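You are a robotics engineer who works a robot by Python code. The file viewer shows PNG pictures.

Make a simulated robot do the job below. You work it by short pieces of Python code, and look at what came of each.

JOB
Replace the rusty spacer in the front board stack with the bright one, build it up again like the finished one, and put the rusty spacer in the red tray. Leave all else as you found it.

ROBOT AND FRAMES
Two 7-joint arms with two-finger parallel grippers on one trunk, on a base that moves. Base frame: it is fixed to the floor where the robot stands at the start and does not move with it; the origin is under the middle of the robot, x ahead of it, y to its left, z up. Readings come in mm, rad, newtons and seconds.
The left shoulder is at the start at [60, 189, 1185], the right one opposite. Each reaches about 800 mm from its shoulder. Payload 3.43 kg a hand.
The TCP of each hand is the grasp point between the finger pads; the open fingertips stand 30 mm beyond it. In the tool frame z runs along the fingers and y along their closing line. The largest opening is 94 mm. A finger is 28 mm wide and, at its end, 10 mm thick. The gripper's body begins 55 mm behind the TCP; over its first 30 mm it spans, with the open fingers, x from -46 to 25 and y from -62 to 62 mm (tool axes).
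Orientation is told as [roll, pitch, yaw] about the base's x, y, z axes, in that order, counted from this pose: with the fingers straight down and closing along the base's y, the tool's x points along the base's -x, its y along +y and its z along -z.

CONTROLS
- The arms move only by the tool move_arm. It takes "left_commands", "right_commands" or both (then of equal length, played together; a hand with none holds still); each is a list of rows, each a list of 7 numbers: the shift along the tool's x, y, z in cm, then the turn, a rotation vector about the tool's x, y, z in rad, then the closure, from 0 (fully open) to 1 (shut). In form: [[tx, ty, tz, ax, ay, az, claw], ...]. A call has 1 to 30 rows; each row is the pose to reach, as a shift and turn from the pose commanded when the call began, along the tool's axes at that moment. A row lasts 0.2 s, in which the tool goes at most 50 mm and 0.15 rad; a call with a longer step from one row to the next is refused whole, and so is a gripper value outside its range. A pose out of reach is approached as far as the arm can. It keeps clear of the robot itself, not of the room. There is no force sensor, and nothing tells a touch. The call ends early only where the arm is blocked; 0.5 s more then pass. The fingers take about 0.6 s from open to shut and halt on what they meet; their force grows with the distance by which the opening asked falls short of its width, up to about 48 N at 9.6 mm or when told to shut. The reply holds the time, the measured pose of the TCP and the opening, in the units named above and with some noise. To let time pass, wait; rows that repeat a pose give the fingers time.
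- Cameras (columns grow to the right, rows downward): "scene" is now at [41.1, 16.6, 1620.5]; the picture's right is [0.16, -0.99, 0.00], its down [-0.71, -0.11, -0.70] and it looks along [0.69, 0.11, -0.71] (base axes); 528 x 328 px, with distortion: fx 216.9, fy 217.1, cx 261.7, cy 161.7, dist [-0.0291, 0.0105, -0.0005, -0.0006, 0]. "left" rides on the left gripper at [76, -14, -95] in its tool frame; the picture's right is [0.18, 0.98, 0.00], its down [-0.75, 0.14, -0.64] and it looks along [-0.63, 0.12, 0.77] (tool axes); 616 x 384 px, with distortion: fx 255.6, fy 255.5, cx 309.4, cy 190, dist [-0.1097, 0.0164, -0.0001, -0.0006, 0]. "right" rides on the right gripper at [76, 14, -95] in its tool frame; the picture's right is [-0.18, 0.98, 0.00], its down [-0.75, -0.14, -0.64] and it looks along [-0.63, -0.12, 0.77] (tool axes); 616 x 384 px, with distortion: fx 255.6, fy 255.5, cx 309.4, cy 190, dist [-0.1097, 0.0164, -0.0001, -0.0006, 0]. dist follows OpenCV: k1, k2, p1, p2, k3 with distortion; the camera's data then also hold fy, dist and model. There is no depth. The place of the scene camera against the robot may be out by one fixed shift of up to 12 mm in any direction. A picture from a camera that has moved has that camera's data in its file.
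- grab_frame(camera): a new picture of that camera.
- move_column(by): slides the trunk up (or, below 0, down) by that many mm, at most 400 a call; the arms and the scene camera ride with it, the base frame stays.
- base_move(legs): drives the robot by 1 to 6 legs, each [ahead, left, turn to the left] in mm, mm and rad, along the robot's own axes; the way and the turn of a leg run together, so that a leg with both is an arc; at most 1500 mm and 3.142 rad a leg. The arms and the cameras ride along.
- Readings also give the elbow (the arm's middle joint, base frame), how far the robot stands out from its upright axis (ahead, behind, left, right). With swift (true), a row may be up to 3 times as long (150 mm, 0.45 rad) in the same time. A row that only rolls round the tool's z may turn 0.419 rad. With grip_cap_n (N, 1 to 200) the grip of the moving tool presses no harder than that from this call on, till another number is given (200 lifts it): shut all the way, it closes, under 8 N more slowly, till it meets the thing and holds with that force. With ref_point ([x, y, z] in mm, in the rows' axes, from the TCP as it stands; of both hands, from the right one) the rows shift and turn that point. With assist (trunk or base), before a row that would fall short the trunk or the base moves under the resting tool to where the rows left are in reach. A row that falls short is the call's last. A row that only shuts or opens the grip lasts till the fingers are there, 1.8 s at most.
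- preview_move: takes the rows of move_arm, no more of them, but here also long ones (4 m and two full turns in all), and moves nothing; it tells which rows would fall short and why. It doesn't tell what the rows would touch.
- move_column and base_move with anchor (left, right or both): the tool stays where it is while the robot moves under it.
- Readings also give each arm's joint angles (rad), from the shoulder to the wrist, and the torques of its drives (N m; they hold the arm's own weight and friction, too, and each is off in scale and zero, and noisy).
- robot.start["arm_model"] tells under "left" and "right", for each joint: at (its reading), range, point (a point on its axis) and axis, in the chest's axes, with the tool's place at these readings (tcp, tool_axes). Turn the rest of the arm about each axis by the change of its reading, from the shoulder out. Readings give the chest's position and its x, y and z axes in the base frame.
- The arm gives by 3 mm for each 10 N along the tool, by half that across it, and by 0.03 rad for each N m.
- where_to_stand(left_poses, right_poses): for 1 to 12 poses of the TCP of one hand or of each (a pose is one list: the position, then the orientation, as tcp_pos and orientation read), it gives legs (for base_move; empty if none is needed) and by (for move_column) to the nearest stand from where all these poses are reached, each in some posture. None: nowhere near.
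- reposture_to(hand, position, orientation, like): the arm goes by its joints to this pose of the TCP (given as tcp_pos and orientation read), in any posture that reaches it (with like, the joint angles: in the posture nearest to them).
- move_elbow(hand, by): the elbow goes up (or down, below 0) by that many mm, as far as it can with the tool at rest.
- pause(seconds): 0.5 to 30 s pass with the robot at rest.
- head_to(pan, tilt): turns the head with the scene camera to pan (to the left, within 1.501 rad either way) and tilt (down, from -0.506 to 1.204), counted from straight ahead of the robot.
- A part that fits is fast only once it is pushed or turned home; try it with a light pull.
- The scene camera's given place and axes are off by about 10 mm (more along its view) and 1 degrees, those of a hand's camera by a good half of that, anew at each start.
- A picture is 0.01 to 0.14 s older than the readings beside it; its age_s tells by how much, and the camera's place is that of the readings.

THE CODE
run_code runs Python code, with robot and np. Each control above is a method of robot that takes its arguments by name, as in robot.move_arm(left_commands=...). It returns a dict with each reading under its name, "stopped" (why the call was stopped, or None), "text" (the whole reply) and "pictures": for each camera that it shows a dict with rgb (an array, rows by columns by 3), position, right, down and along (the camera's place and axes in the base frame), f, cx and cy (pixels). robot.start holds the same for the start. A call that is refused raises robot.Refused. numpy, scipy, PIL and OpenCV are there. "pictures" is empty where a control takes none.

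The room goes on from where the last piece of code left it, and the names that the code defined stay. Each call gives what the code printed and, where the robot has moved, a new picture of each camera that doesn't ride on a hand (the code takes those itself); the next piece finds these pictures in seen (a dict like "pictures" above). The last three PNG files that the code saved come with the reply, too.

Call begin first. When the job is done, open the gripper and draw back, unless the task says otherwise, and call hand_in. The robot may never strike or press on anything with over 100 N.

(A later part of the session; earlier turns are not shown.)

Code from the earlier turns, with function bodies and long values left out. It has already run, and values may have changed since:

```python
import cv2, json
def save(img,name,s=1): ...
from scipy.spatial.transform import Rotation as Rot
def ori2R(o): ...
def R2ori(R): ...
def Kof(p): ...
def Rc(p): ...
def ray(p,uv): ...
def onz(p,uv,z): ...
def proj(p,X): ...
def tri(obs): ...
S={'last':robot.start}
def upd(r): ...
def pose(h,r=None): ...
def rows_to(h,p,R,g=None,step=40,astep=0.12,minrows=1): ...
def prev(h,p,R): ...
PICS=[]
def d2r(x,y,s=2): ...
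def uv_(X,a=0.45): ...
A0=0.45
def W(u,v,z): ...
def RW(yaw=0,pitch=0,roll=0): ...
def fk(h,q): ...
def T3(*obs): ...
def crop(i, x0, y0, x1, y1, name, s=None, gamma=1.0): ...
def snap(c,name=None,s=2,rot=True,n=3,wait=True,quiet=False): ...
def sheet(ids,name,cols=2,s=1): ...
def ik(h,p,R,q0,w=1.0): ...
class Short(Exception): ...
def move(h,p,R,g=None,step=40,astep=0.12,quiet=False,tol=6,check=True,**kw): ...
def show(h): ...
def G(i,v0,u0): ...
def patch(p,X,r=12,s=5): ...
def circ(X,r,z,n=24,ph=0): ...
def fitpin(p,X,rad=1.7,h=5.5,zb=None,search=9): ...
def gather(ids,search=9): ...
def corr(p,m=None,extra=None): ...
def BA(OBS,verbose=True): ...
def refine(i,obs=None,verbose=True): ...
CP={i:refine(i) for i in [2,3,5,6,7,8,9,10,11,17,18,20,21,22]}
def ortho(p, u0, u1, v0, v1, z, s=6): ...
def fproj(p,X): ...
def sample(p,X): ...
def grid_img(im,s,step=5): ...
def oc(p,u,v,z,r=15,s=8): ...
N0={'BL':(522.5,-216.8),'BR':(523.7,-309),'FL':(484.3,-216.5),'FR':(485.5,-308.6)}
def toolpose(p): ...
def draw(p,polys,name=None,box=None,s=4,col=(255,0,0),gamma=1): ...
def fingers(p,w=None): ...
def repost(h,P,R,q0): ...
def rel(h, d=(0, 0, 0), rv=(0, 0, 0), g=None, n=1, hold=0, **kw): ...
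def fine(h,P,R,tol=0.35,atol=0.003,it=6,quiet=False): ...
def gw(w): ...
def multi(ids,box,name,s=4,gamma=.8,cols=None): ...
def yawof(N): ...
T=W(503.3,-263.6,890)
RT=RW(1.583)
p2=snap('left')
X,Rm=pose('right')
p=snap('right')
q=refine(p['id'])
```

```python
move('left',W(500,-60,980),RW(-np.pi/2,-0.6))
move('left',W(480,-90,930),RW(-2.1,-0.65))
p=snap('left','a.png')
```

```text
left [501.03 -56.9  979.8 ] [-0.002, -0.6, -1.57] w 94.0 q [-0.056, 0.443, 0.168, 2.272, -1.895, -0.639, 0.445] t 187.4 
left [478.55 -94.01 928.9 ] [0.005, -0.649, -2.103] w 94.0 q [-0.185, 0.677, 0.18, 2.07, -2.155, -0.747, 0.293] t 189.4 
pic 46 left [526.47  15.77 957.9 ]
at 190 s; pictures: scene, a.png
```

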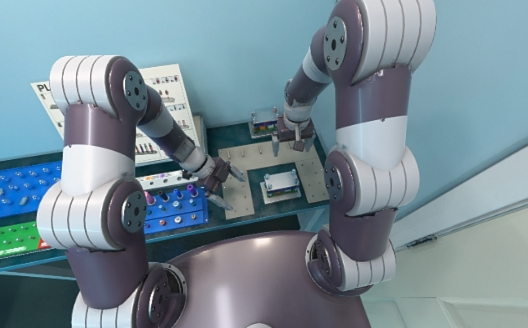

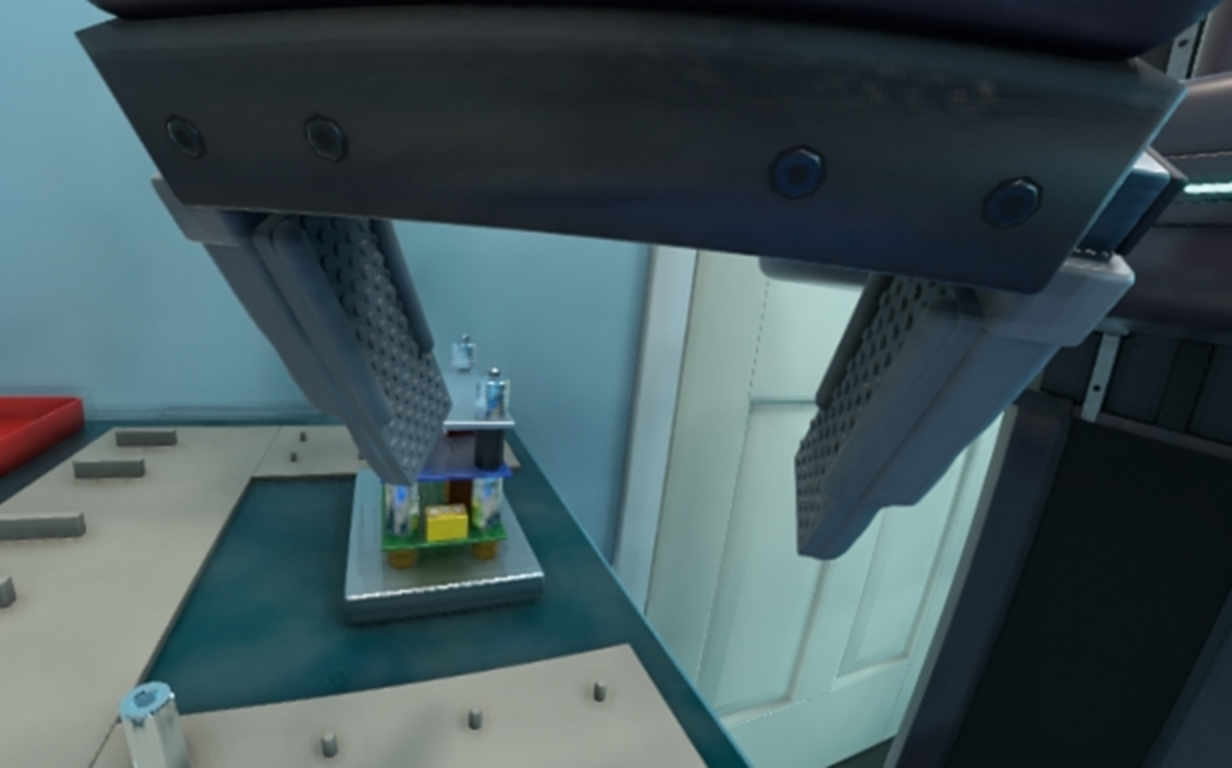

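```python
print(uv_(tri([(PICS[46],d2r(765,275))]*1+[(PICS[24],d2r(1150,285))])[0]))
move('left',W(490,-40,1010),RW(-np.pi/2,-0.55))
move('left',W(450,0,1040),RW(-1.2,-0.4))
r=upd(robot.move_column(by=30));print(r['stopped'],r['chest position'])
r=upd(robot.base_move(legs=[[125,0,0]]));print(r['stopped'],uv_(r['chest position']),r['robot x, y, heading'],r['stands out']);show('left');show('right')
p=snap('right','a.png');q=refine(p['id'])
```

```text
[426.55 -79.85 951.74]
left [ 491.74  -38.19 1010.6 ] [0.0, -0.553, -1.563] w 94.0 q [-0.021, 0.337, 0.113, 2.335, -2.075, -0.644, 0.618] t 191.4 
left [ 450.07   -0.07 1039.5 ] [-0.004, -0.399, -1.21] w 94.0 q [0.003, 0.014, 0.127, 2.534, -2.253, -0.494, 1.114] t 193.6 
None [190.5, -39.4, 1172.9]
None [ 279.12 -117.17 1171.7 ] [301.5, 14.9, 0.463] [452.0, 250.0, 265.0, 255.0]
left [ 574.49    0.46 1068.3 ] [-0.004, -0.399, -1.21] w 94.0 q [0.003, 0.026, 0.099, 2.55, -2.253, -0.494, 1.114] t 196.5 
right [ 686.06 -299.42 1028.9 ] [0.0, 0.006, 0.002] w 93.6 q [-0.007, 0.49, -0.075, 2.159, 0.0, 0.572, 0.019] t 196.5 
pic 47 right [ 612.03 -282.54 1123.3 ]
pic 47 few pins 0
at 197 s; pictures: scene, a.png
```

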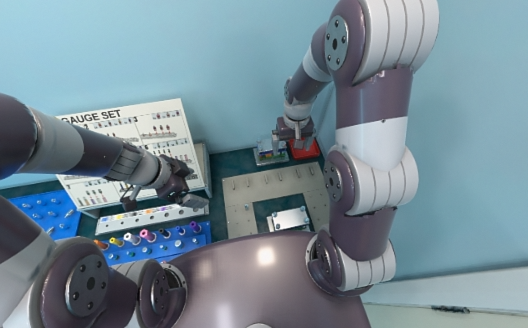

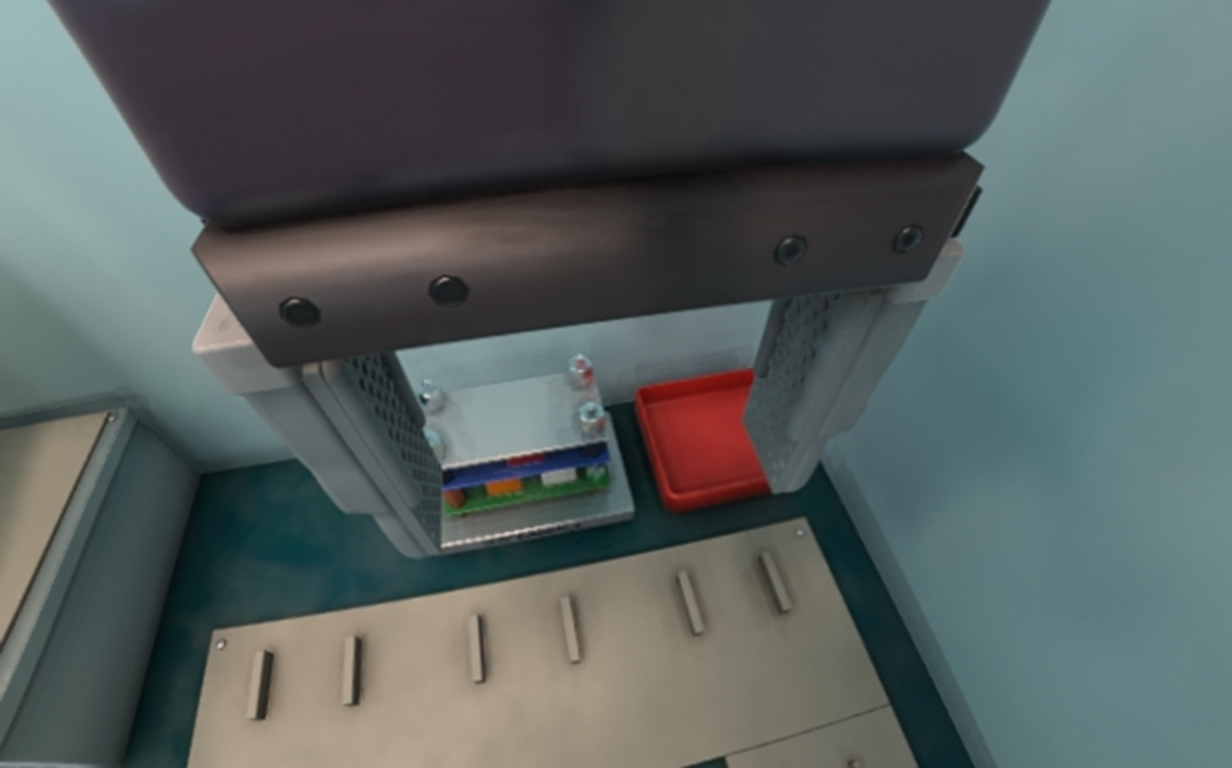

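```python
q=corr(PICS[47])
for xy in [(200,473),(295,460),(620,404),(822,462),(940,700)]: print(uv_(onz(q,d2r(*xy),800)))
ids=[]
for (u,v,z,yaw) in [(790,-260,965,0),(790,-260,965,0.9),(790,-260,965,-0.9)]:
    move('right',W(u,v,z),RW(yaw));ids.append(snap('right')['id'])
sheet(ids,'a.png')
N2={'BL':(847,-217),'BR':(847,-309),'FL':(809,-217),'FR':(809,-309)}
save(np.vstack([np.hstack([oc(corr(PICS[i]),*N2[k],899.5) for k in N2]) for i in ids]),'b.png')
```

```text
[860.23  -1.29 800.  ]
[858.66 -80.34 800.  ]
[ 863.3 -341.   800. ]
[ 777.88 -479.79  800.  ]
[ 609.06 -479.76  800.  ]
right [ 790.98 -262.92  966.8 ] [0.003, -0.003, 0.002] w 93.6 q [-0.079, 0.862, -0.093, 1.716, 0.003, 0.653, 0.087] t 198.3 
pic 48 right [ 714.54 -249.21 1060.6 ]
right [ 786.96 -256.54  965.  ] [0.002, 0.0, 0.9] w 93.6 q [-0.091, 0.848, -0.065, 1.709, 0.002, 0.649, -0.794] t 200.7 
pic 49 right [ 728.3  -307.39 1060.1 ]
right [ 790.33 -261.05  965.9 ] [-0.006, -0.001, -0.905] w 93.6 q [-0.086, 0.831, -0.023, 1.672, -0.007, 0.663, 1.009] t 204.5 
pic 50 right [ 754.17 -190.84 1060.6 ]
at 205 s; pictures: scene, a.png, b.png
```

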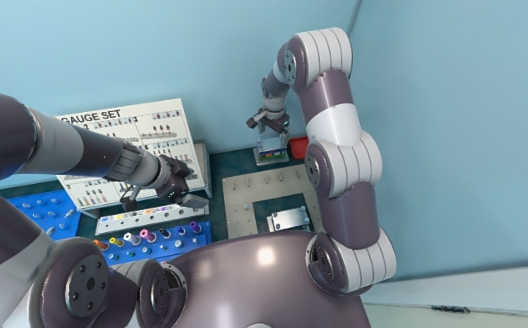

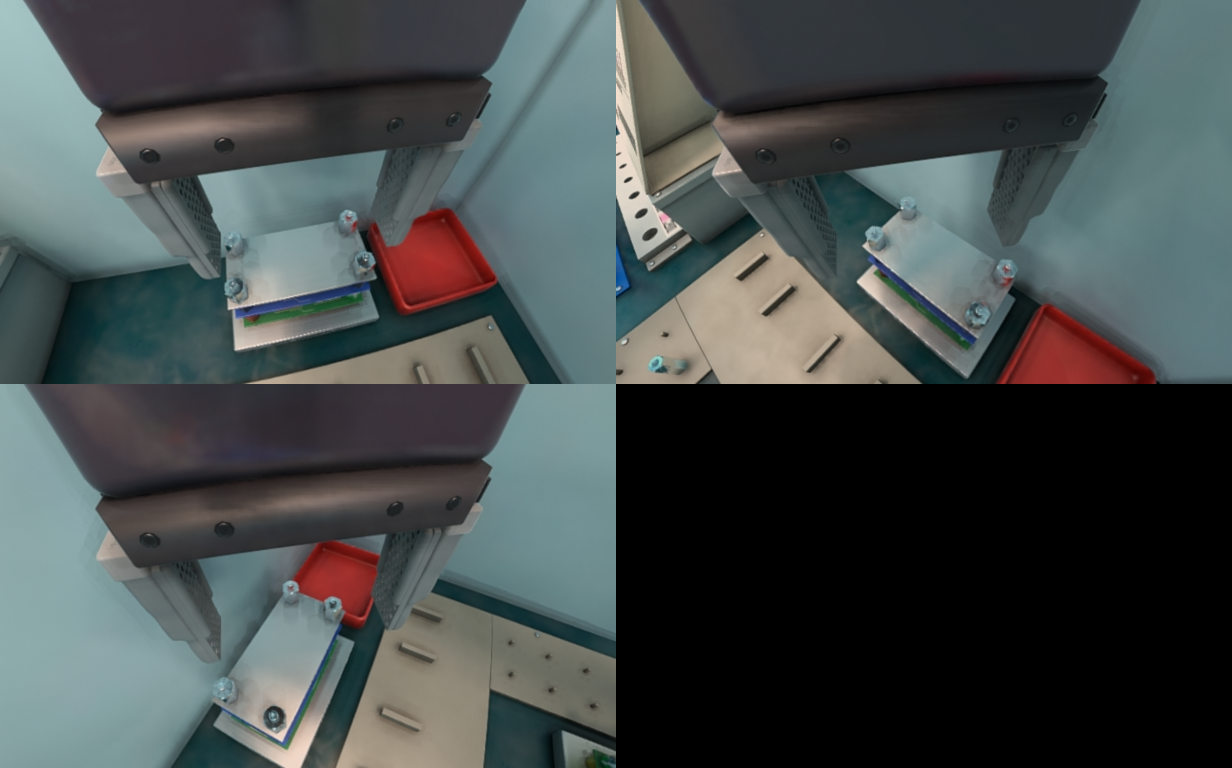

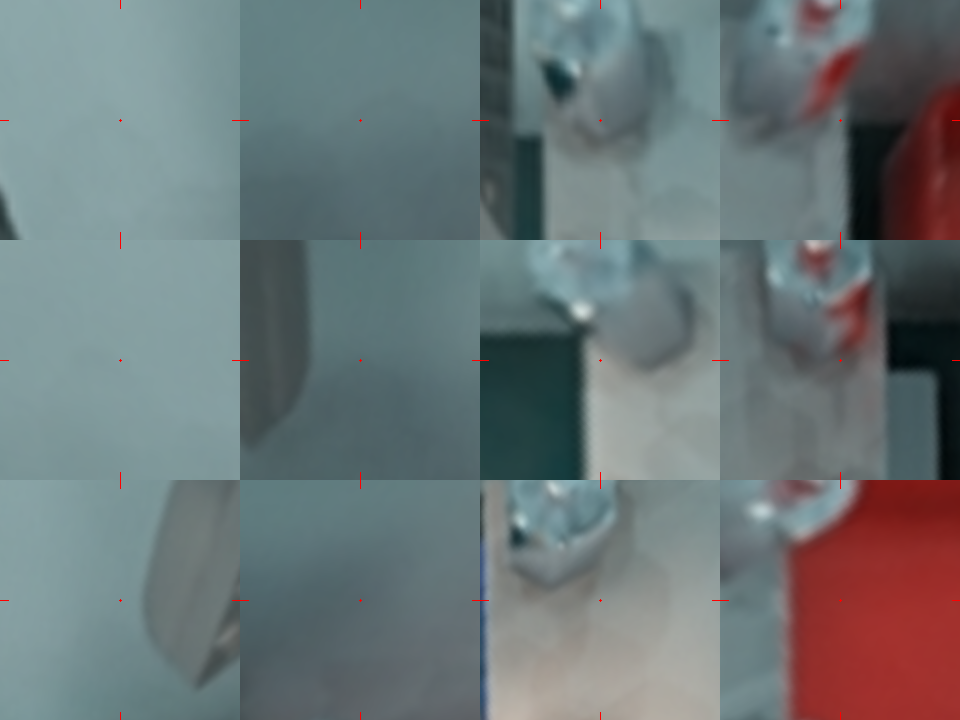

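```python
move('right',W(770,-260,965),RW(0))
N2={'BL':(822.5,-213),'BR':(824,-305.5),'FL':(784.5,-213.5),'FR':(785.5,-306)}
save(np.vstack([np.hstack([oc(corr(PICS[i]),*N2[k],899.5) for k in N2]) for i in ids]),'b.png')
# wall corner: vertical line seen in several pictures
def hray(i,x,y):
    o,d=ray(corr(PICS[i]),d2r(x,y));return uv_(o)[:2],uv_(d)[:2]/np.linalg.norm(d[:2])
L=[hray(48,2*560,2*50),hray(48,2*490,2*155),hray(13,921,400),hray(22,1170,290),hray(22,1110,350),hray(12,598,300)]
A=np.array([[-d[1],d[0]] for o,d in L]);b=np.array([-d[1]*o[0]+d[0]*o[1] for o,d in L]);c=np.linalg.lstsq(A,b,rcond=None)[0];print(c,A@c-b)
for o,d in L: print(o,d, o+d*(-495-o[1])/d[1])
```

```text
right [ 768.9  -260.59  964.4 ] [0.0, -0.006, 0.003] w 93.6 q [-0.091, 0.763, 0.028, 1.754, 0.0, 0.59, 0.101] t 206.9 
[ 877.23 -491.89] [ 2.32 -0.03 -2.08  2.17  0.59 -2.77]
[ 715.66 -251.55] [ 0.55 -0.83] [ 876.5 -495. ]
[ 715.66 -251.55] [ 0.56 -0.83] [ 879.36 -495.  ]
[ 600.5  -247.07] [ 0.75 -0.66] [ 883.95 -495.  ]
[ 428.66 -303.24] [ 0.92 -0.39] [ 878.99 -495.  ]
[ 428.66 -303.24] [ 0.92 -0.39] [ 883.09 -495.  ]
[337.57 -97.32] [ 0.81 -0.59] [ 886.24 -495.  ]
at 207 s; pictures: scene, b.png
```

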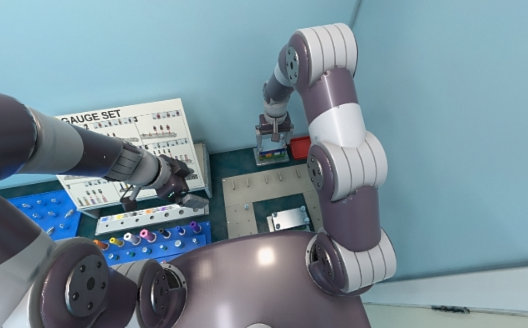

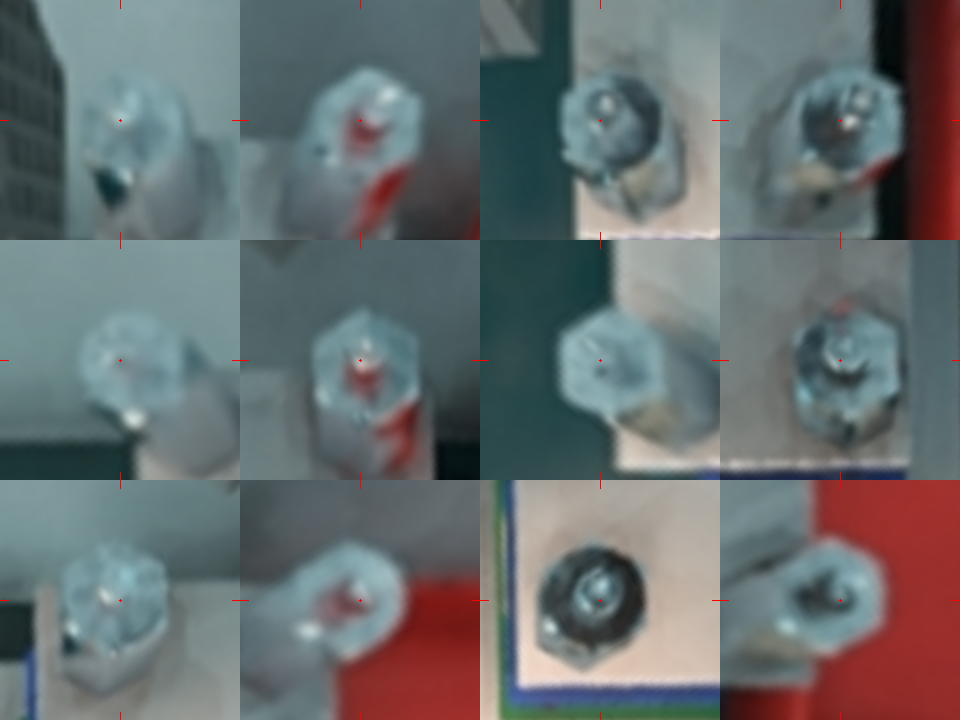

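```python
move('left',W(620,-90,1000),RW(-0.9,-0.6))
move('left',W(680,-125,910),RW(-0.8,-0.65))
move('right',W(784.3,-214.3,950),RW(0.01),g=gw(24));fine('right',W(784.3,-214.3,950),RW(0.01),it=3)
p=snap('left','a.png');r1=snap('right');save(np.hstack([oc(corr(r1),*N2[k],899.5) for k in ('FL','FR')]),'b.png')
```

```text
left [ 622.15  -90.08 1001.8 ] [-0.004, -0.596, -0.898] w 94.0 q [-0.34, -0.094, 0.845, 2.124, -0.916, -0.396, 0.386] t 208.1 
left [ 681.24 -126.18  909.8 ] [0.007, -0.652, -0.805] w 94.0 q [-0.419, 0.194, 1.133, 1.623, -0.52, -0.482, 0.143] t 209.1 
right [ 786.73 -213.78  950.6 ] [-0.003, 0.007, 0.009] w 24.4 q [-0.188, 0.923, -0.119, 1.7, 0.0, 0.642, 0.195] t 209.9 
fine 2 right [ 783.2  -213.52  951.8 ] [-0.002, 0.0, 0.008] w 24.4 q [-0.19, 0.908, -0.112, 1.721, -0.003, 0.623, 0.199] t 211.3 
pic 51 left [588.46 -49.71 939.8 ]
pic 52 right [ 707.16 -199.89 1046.  ]
at 212 s; pictures: scene, a.png, b.png
```

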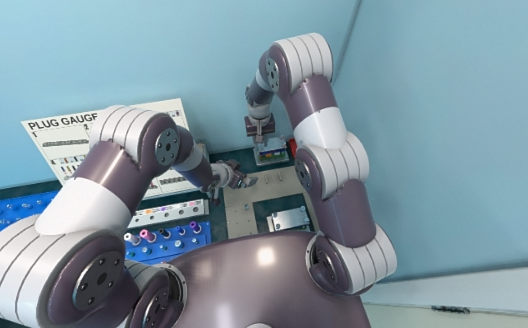

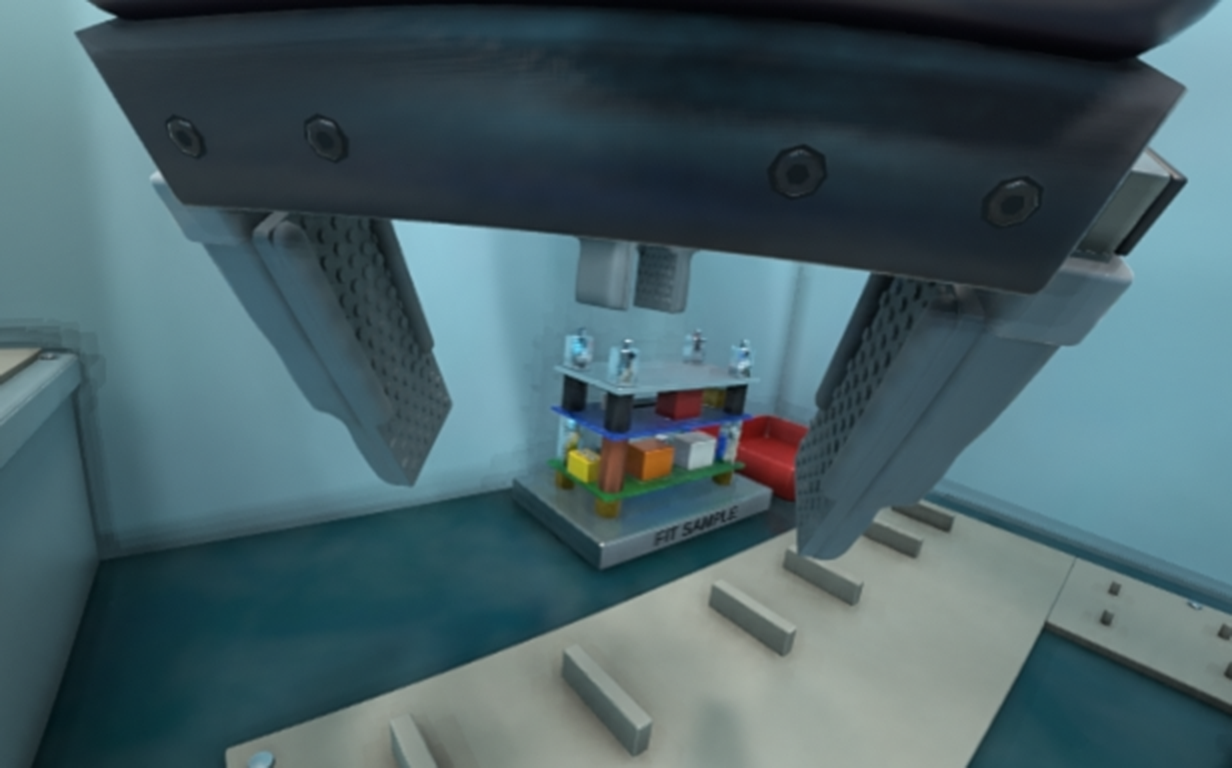

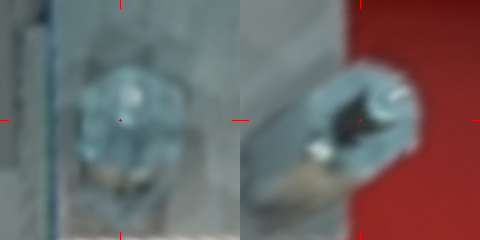

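```python
move('right',W(784,-214.7,918.5),RW(0.01),step=8);fine('right',W(784,-214.7,918.5),RW(0.01),it=3,tol=0.8)
print(S['last']['right_joint torques'])
rel('right',g=1.0,grip_cap_n=12,hold=1);show('right');print(S['last']['right_joint torques'])
p1=snap('left');r1=snap('right')
rel('right',(0,0,3),n=2,hold=1);show('right');print(S['last']['right_joint torques'])
p2=snap('left');r2=snap('right')
multi([p1['id'],p2['id']],(500,280,780,580),'a.png')
multi([r1['id'],r2['id']],(500,350,720,600),'b.png',s=5)
```

```text
right [ 784.7  -215.91  918.3 ] [0.007, 0.002, 0.008] w 24.4 q [-0.183, 0.972, -0.084, 1.691, 0.012, 0.559, 0.178] t 213.7 
fine 2 right [ 784.63 -213.54  918.8 ] [0.006, -0.006, 0.01] w 24.4 q [-0.187, 0.967, -0.08, 1.696, 0.007, 0.55, 0.187] t 215.2 
[-0.64, -15.66, -8.7, -3.67, 0.0, -0.05, -0.02]
right [ 782.55 -215.09  918.8 ] [0.003, 0.0, 0.008] w 12.4 q [-0.187, 0.969, -0.082, 1.695, 0.005, 0.557, 0.188] t 216.6 
[-2.07, -15.23, -9.18, -4.45, 0.22, -0.12, 0.05]
pic 53 left [588.42 -50.25 939.9 ]
pic 54 right [ 707.58 -201.54 1014.5 ]
right [ 782.55 -215.09  918.8 ] [0.003, 0.0, 0.008] w 12.4 q [-0.187, 0.963, -0.08, 1.7, 0.005, 0.553, 0.187] t 218.3 
[-1.29, -17.99, -9.64, -3.67, 0.28, 0.28, -0.07]
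pic 55 left [588.91 -49.93 939.8 ]
pic 56 right [ 707.45 -201.58 1014.4 ]
at 219 s; pictures: scene, a.png, b.png
```

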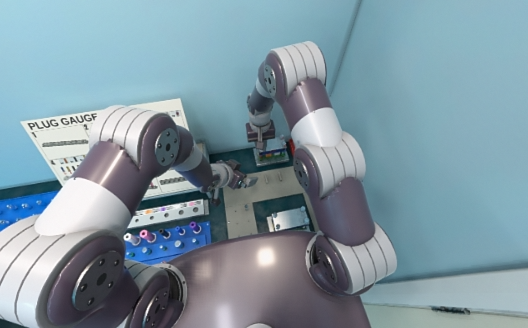

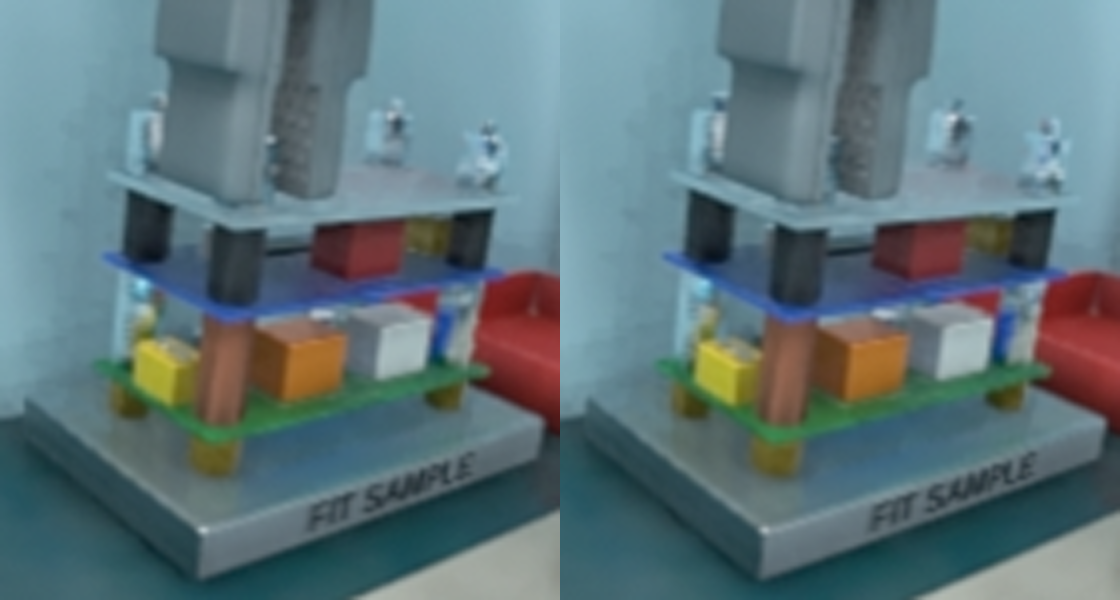

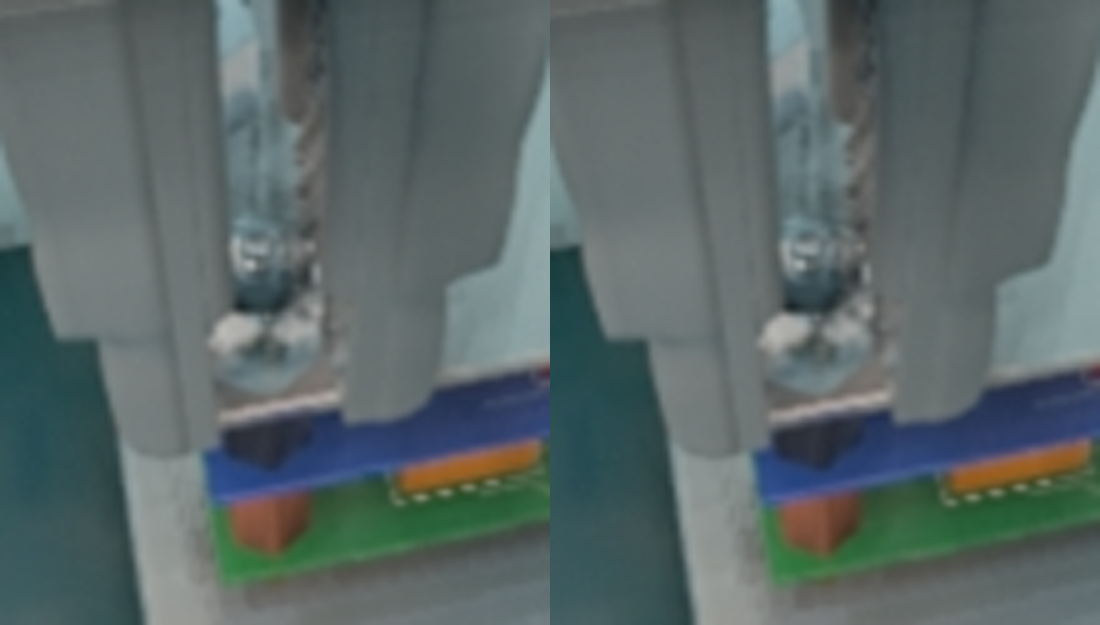

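```python
rel('right',(0,0,-3),n=2,hold=1);show('right')
rel('right',g=1.0,grip_cap_n=30,hold=2);show('right');print(S['last']['right_joint torques'])
for k in range(4):
    rel('right',rv=(0,0,0.06),n=2,hold=1);show('right');print(S['last']['right_joint torques'])
p3=snap('left');r3=snap('right')
multi([p1['id'],p3['id']],(500,280,780,580),'a.png')
multi([r1['id'],r3['id']],(500,350,720,600),'b.png',s=5)
```

```text
right [ 782.5  -215.18  918.8 ] [0.005, -0.002, 0.008] w 12.4 q [-0.187, 0.965, -0.079, 1.698, 0.005, 0.552, 0.187] t 220.0 
right [ 782.41 -215.14  918.8 ] [0.005, -0.005, 0.009] w 12.2 q [-0.187, 0.965, -0.079, 1.698, 0.003, 0.55, 0.19] t 220.7 
[-1.62, -14.48, -7.17, -2.51, 0.1, 0.19, 0.0]
right [ 782.41 -215.14  918.8 ] [0.004, -0.005, 0.061] w 12.2 q [-0.187, 0.963, -0.077, 1.698, 0.002, 0.55, 0.14] t 221.4 
[-1.74, -13.99, -6.91, -2.5, -0.02, 0.43, -0.11]
right [ 782.5  -215.18  918.8 ] [0.001, -0.002, 0.126] w 12.2 q [-0.188, 0.965, -0.077, 1.693, -0.002, 0.555, 0.079] t 222.3 
[-2.61, -13.74, -7.26, -2.98, 0.43, 0.39, -0.1]
right [ 782.5  -215.18  918.8 ] [-0.001, -0.003, 0.189] w 12.2 q [-0.188, 0.965, -0.075, 1.691, -0.002, 0.557, 0.017] t 222.9 
[-2.34, -13.59, -8.0, -3.65, 0.44, 0.07, -0.11]
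right [ 782.46 -215.27  918.8 ] [0.0, -0.001, 0.246] w 12.2 q [-0.188, 0.965, -0.073, 1.689, 0.0, 0.557, -0.044] t 223.6 
[-2.12, -14.54, -7.45, -3.51, 0.15, -0.11, -0.1]
pic 57 left [588.33 -50.2  939.9 ]
pic 58 right [ 707.   -221.13 1013.8 ]
at 225 s; pictures: scene, a.png, b.png
```

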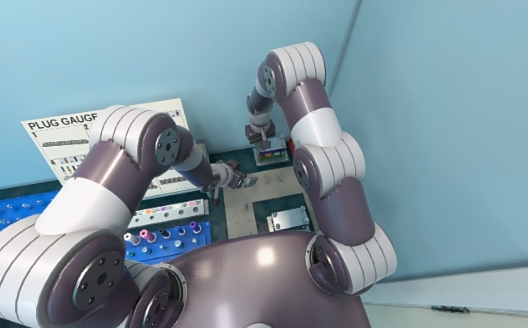

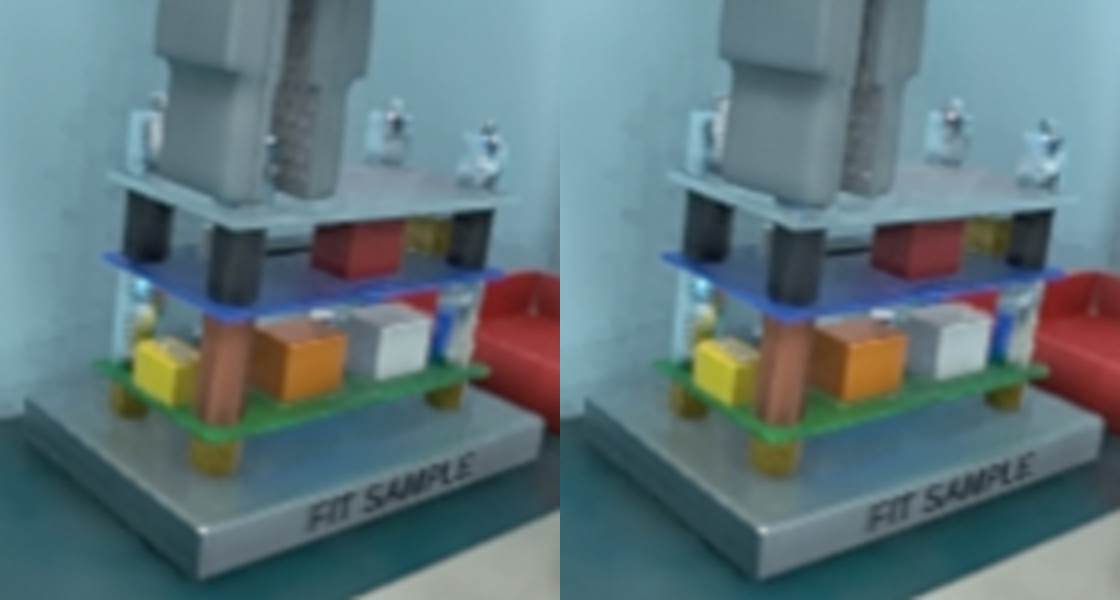

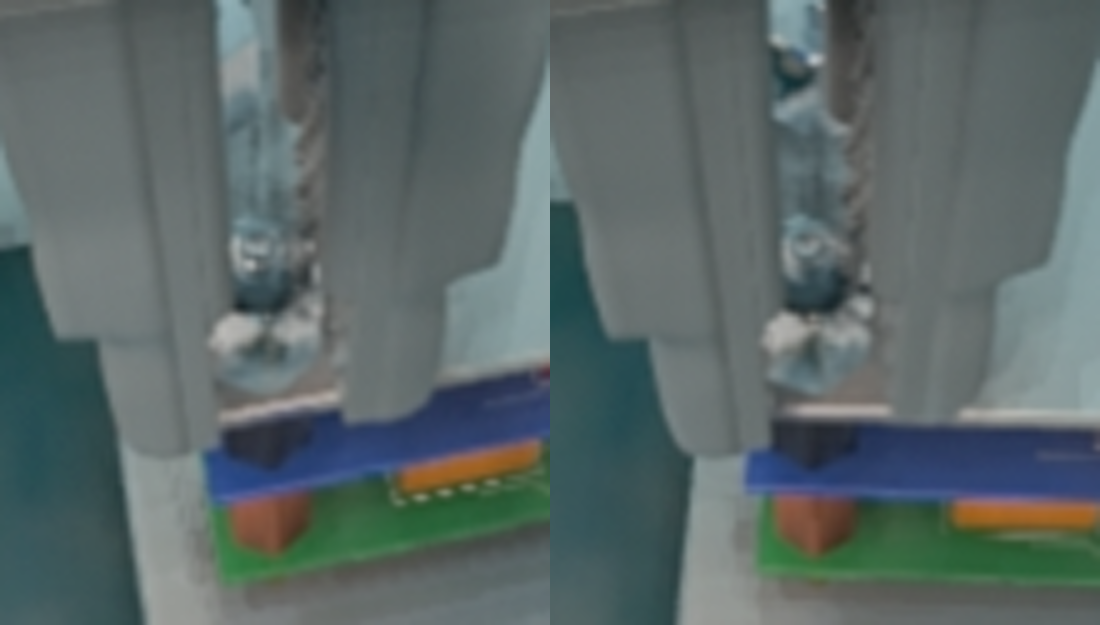

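```python
for k in range(4):
    rel('right',rv=(0,0,-0.06),n=2,hold=1);show('right');print(S['last']['right_joint torques'])
rel('right',g=gw(24),hold=2);show('right')
X,Rm=pose('right');move('right',X+[0,0,45],Rm,step=15)
move('right',W(740,-260,960),RW(0))
move('left',W(600,-80,1010),RW(-1.0,-0.7))
move('right',W(720,-280,930),RW(np.pi/2),g=gw(72))
move('left',W(660,-70,1020),RW(-1.3,-0.85))
p=snap('left','a.png')
```

```text
right [ 782.5  -215.18  918.8 ] [-0.002, -0.001, 0.194] w 12.2 q [-0.188, 0.963, -0.072, 1.688, -0.002, 0.559, 0.009] t 225.3 
[-2.03, -14.09, -7.67, -3.61, 0.53, 0.1, 0.13]
right [ 782.5  -215.18  918.8 ] [-0.001, -0.002, 0.136] w 12.2 q [-0.188, 0.962, -0.07, 1.689, -0.002, 0.557, 0.072] t 226.0 
[-2.27, -13.75, -7.05, -2.74, 0.6, 0.32, 0.09]
right [ 782.46 -215.05  918.8 ] [-0.0, -0.002, 0.075] w 12.2 q [-0.19, 0.96, -0.068, 1.688, -0.005, 0.557, 0.133] t 226.7 
[-2.48, -14.01, -7.06, -2.51, 0.61, 0.26, 0.06]
right [ 782.46 -215.05  918.8 ] [0.003, -0.004, 0.013] w 12.2 q [-0.188, 0.958, -0.065, 1.691, -0.002, 0.552, 0.194] t 227.7 
[-2.35, -14.35, -7.19, -2.27, 0.51, 0.25, 0.16]
right [ 782.62 -214.02  918.3 ] [0.003, -0.002, 0.013] w 24.4 q [-0.19, 0.96, -0.065, 1.691, 0.0, 0.55, 0.195] t 228.6 
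right [ 784.55 -214.62  964.1 ] [0.003, -0.004, 0.013] w 24.4 q [-0.188, 0.866, -0.089, 1.716, 0.0, 0.642, 0.194] t 229.6 
right [ 739.43 -260.9   961.4 ] [0.002, 0.001, -0.003] w 24.4 q [-0.098, 0.735, -0.021, 1.925, 0.002, 0.503, 0.117] t 230.5 
left [ 592.81  -77.02 1012.3 ] [-0.003, -0.701, -0.996] w 94.0 q [-0.223, -0.131, 0.866, 2.248, -0.953, -0.6, 0.204] t 232.3 
Traceback (most recent call last):
  File "code56", line 7, in <module>
    move('left',W(600,-80,1010),RW(-1.0,-0.7))
    ~~~~^^^^^^^^^^^^^^^^^^^^^^^^^^^^^^^^^^^^^^
  File "code28", line 16, in move
    raise Short(f'err {e:.1f} {ea:.3f} '+r['text'])
Short: err 8.1 0.003 t: 232.3
left_tcp_pos: [567.3, 188.5, 1012.3]
left_orientation: [-0.003, -0.701, -0.546]
left_gripper_width: 94.0
left_joint angles: [-0.223, -0.131, 0.866, 2.248, -0.953, -0.6, 0.204]
left_joint torques: [-0.52, -5.51, -7.81, -1.99, 0.05, -0.56, 0.03]
left_elbow: [378.2, 240.2, 1431.7]
right_tcp_pos: [777.8, 88.3, 961.2]
right_orientation: [-0.002, 0.003, 0.443]
right_gripper_width: 24.4
right_joint angles: [-0.099, 0.724, 0.038, 1.887, -0.002, 0.496, 0.124]
right_joint torques: [-0.81, -12.93, -8.2, -3.92, -0.06, 0.01, -0.02]
right_elbow: [644.4, -0.5, 1389.4]
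left joints allow a turn about the tool's z of: [3.316, -2.967]
trunk travel left (down, up): [-745.0, 245.0]
robot x, y, heading: [301.4, 14.8, 0.463]
stands out: [504.0, 250.0, 267.0, 261.0]
chest position: [303.8, 16.8, 1178.7]
chest axes: [[0.8938, 0.4484, -0.0013], [-0.4484, 0.8938, 0.0], [0.0012, 0.0005, 1.0]]
head pan, tilt: [-0.199, 1.002]
at 232 s; pictures: scene
```

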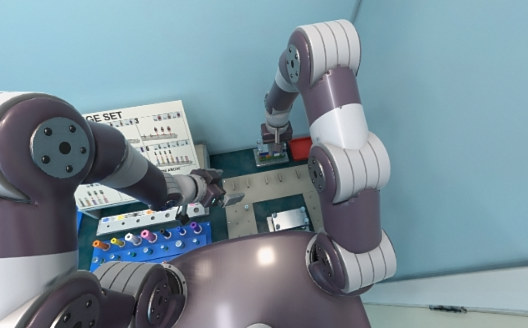

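```python
upd(robot.pause(seconds=1));show('left')
move('right',W(700,-300,950),RW(np.pi/2),g=gw(72),tol=10)
move('left',W(660,-100,1060),RW(-1.4,-0.8),tol=10)
p=snap('left','a.png');show('right')
```

```text
left [ 592.9   -77.07 1012.1 ] [-0.005, -0.701, -0.996] w 94.0 q [-0.223, -0.129, 0.866, 2.248, -0.953, -0.6, 0.204] t 233.3 
right [ 699.95 -301.02  949.3 ] [-0.001, -0.006, 1.572] w 71.6 q [0.005, 0.635, 0.138, 2.012, 0.016, 0.353, -1.578] t 236.6 
left [ 662.12 -101.61 1059.6 ] [0.006, -0.795, -1.407] w 94.0 q [-0.117, 0.206, 0.463, 2.056, -1.723, -0.768, 0.586] t 237.9 
pic 59 left [ 627.52   14.83 1070.8 ]
right [ 699.95 -301.47  947.6 ] [0.0, -0.004, 1.57] w 71.6 q [0.005, 0.635, 0.138, 2.014, 0.014, 0.354, -1.574] t 238.4
at 238 s; pictures: scene, a.png
```

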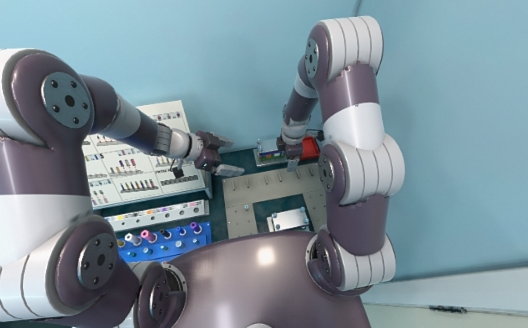

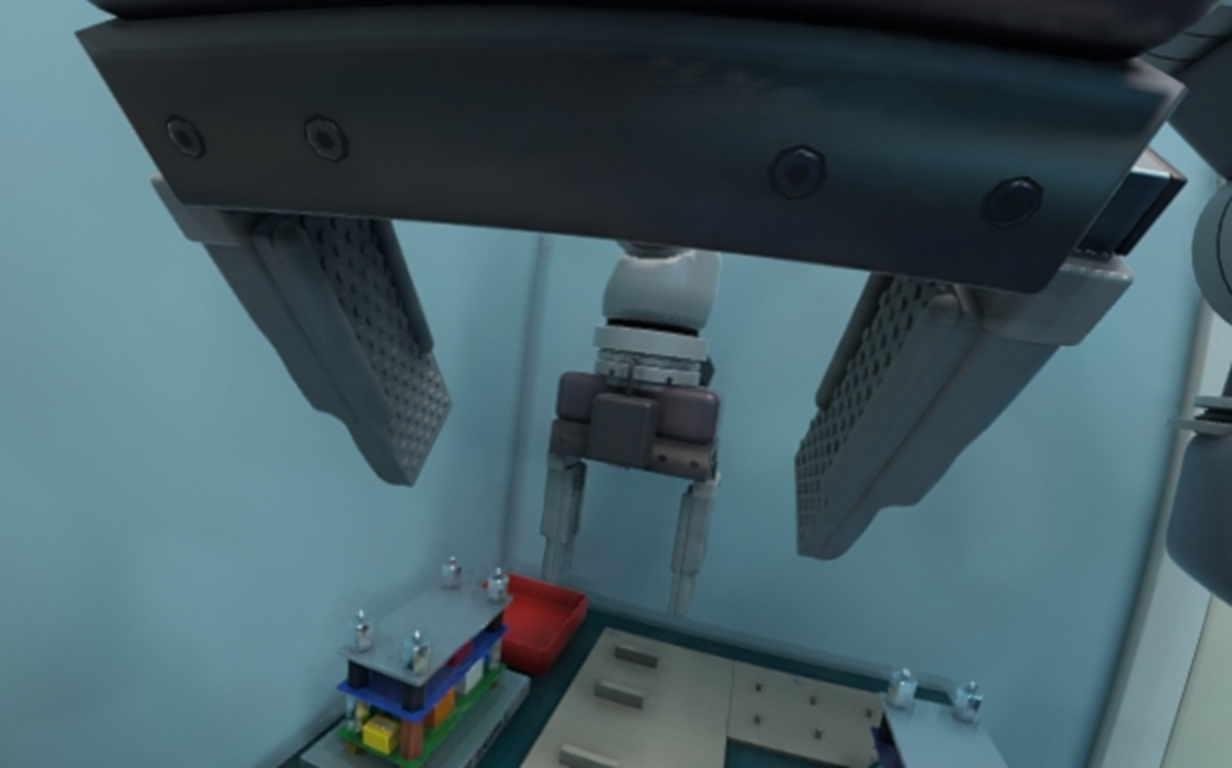

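```python
move('left',W(640,-80,1000),RW(-0.9,-0.6),tol=10)
move('right',W(770,-260,960),RW(0),tol=10)
def st(tag=''):
    X,Rm=pose('right');o=R2ori(Rot.from_euler('z',-A0).as_matrix()@Rm);print(tag,uv_(X),np.round(o*1e3).astype(int),S['last']['t'],S['last']['chest position'][2])
for k in range(3): upd(robot.pause(seconds=0.5));st('pause')
for k in range(3): rel('right');st('zero')
for k in range(3): upd(robot.pause(seconds=0.5));st('pause')
for k in range(8): rel('right',(0,0.4,0));st('v+.4')
for k in range(8): rel('right',(0,-0.4,0));st('v-.4')
for k in range(8): rel('right',(0.4,0,0));st('u+.4')
for k in range(8): rel('right',(-0.4,0,0));st('u-.4')
```

```text
left [640.49 -80.17 998.6 ] [-0.003, -0.599, -0.894] w 94.0 q [-0.276, 0.021, 0.784, 2.098, -0.942, -0.431, 0.351] t 239.9 
right [ 771.34 -258.99  960.  ] [-0.003, -0.002, 0.002] w 71.6 q [-0.094, 0.77, 0.07, 1.721, -0.003, 0.581, 0.11] t 243.2 
pause [ 771.51 -258.85  960.1 ] [1 0 4] 243.7 1179.2
pause [ 771.51 -258.85  960.1 ] [1 0 4] 244.2 1179.2
pause [ 771.51 -258.85  960.1 ] [1 0 4] 244.7 1179.2
zero [ 771.51 -258.85  960.1 ] [1 0 4] 245.0 1179.2
zero [ 771.51 -258.85  960.1 ] [1 0 4] 245.3 1179.2
zero [ 771.51 -258.85  960.1 ] [1 0 4] 245.6 1179.2
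pause [ 771.51 -258.85  960.1 ] [1 0 4] 246.1 1179.2
pause [ 771.51 -258.85  960.1 ] [1 0 4] 246.6 1179.2
pause [ 771.51 -258.85  960.1 ] [1 0 4] 247.1 1179.2
v+.4 [ 771.51 -258.85  960.1 ] [1 0 4] 247.4 1179.2
v+.4 [ 771.51 -258.85  960.1 ] [1 0 4] 247.7 1179.2
v+.4 [ 770.33 -256.94  962.6 ] [1 0 4] 248.1 1179.2
v+.4 [ 769.29 -256.33  961.  ] [1 0 4] 248.8 1179.2
v+.4 [ 768.82 -257.77  960.9 ] [1 0 4] 249.2 1179.2
v+.4 [ 768.94 -257.05  960.2 ] [1 0 4] 249.7 1179.2
v+.4 [ 769.14 -255.04  960.  ] [1 0 4] 250.1 1179.2
v+.4 [ 769.14 -255.04  960.  ] [1 0 4] 250.4 1179.2
v-.4 [ 769.09 -254.9   960.2 ] [1 0 4] 250.7 1179.2
v-.4 [ 770.17 -255.65  960.8 ] [1 0 4] 251.2 1179.2
v-.4 [ 769.91 -256.19  960.5 ] [1 0 4] 251.6 1179.2
v-.4 [ 769.96 -256.1   960.5 ] [1 0 4] 251.9 1179.2
v-.4 [ 770.42 -257.44  960.6 ] [1 0 4] 252.3 1179.2
v-.4 [ 770.33 -257.39  960.6 ] [1 0 4] 252.6 1179.2
v-.4 [ 770.33 -257.39  960.6 ] [1 0 4] 252.9 1179.2
v-.4 [ 769.69 -259.64  960.8 ] [1 0 4] 253.6 1179.2
u+.4 [ 770.14 -259.41  960.8 ] [1 0 4] 253.9 1179.2
u+.4 [ 770.66 -258.77  959.8 ] [1 0 4] 254.4 1179.2
u+.4 [ 770.66 -258.77  959.8 ] [1 0 4] 254.7 1179.2
u+.4 [ 771.24 -258.05  961.9 ] [1 0 4] 255.2 1179.2
u+.4 [ 772.08 -257.9   960.5 ] [1 0 4] 255.9 1179.2
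u+.4 [ 771.77 -258.09  960.6 ] [1 0 4] 256.1 1179.2
u+.4 [ 771.91 -258.04  960.5 ] [1 0 4] 256.4 1179.2
u+.4 [ 771.77 -257.86  959.5 ] [1 0 4] 257.1 1179.2
u-.4 [ 771.46 -257.82  959.6 ] [1 0 4] 257.3 1179.2
u-.4 [ 772.76 -258.34  960.4 ] [1 0 4] 257.8 1179.2
u-.4 [ 772.85 -258.39  960.3 ] [1 0 4] 258.1 1179.2
u-.4 [ 770.62 -258.64  960.9 ] [1 0 4] 258.6 1179.2
u-.4 [ 770.62 -258.64  960.9 ] [1 0 4] 258.9 1179.2
u-.4 [ 770.02 -257.13  959.8 ] [1 0 4] 259.4 1179.2
u-.4 [ 769.05 -258.21  961.9 ] [1 0 4] 260.1 1179.2
u-.4 [ 769.23 -258.3   961.8 ] [1 0 4] 260.3 1179.2
at 260 s; pictures: scene
```

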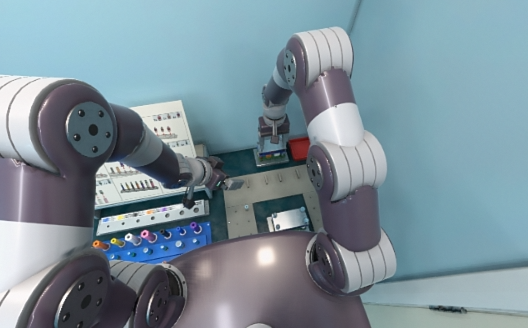

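```python
def og(p,u0,u1,v0,v1,z,s=3,step=20):
    im=ortho(p,u0,u1,v0,v1,z,s).copy()
    for u in range(int(np.ceil(u0/step))*step,int(u1),step):
        y=int(round((u1-u)*s));cv2.line(im,(0,y),(10,y),(255,255,0),1);cv2.putText(im,str(u),(12,y+4),0,0.4,(255,255,0),1)
    for v in range(int(np.ceil(v0/step))*step,int(v1),step):
        x=int(round((v1-v)*s));cv2.line(im,(x,0),(x,10),(255,255,0),1);cv2.putText(im,str(v),(x-16,22),0,0.35,(255,255,0),1)
    return im
q50=refine(50)
save(og(corr(PICS[47]),600,880,-490,-20,802.7),'a.png')
save(np.vstack([og(CP[i],640,760,-490,-20,802.7) for i in (2,7,9)]),'b.png')
```

```text
pic 50 pins 6 rms 0.14 dx [-0.06  0.47  0.14] mrad [-8.03  0.93 -2.87]
at 260 s; pictures: a.png, b.png
```

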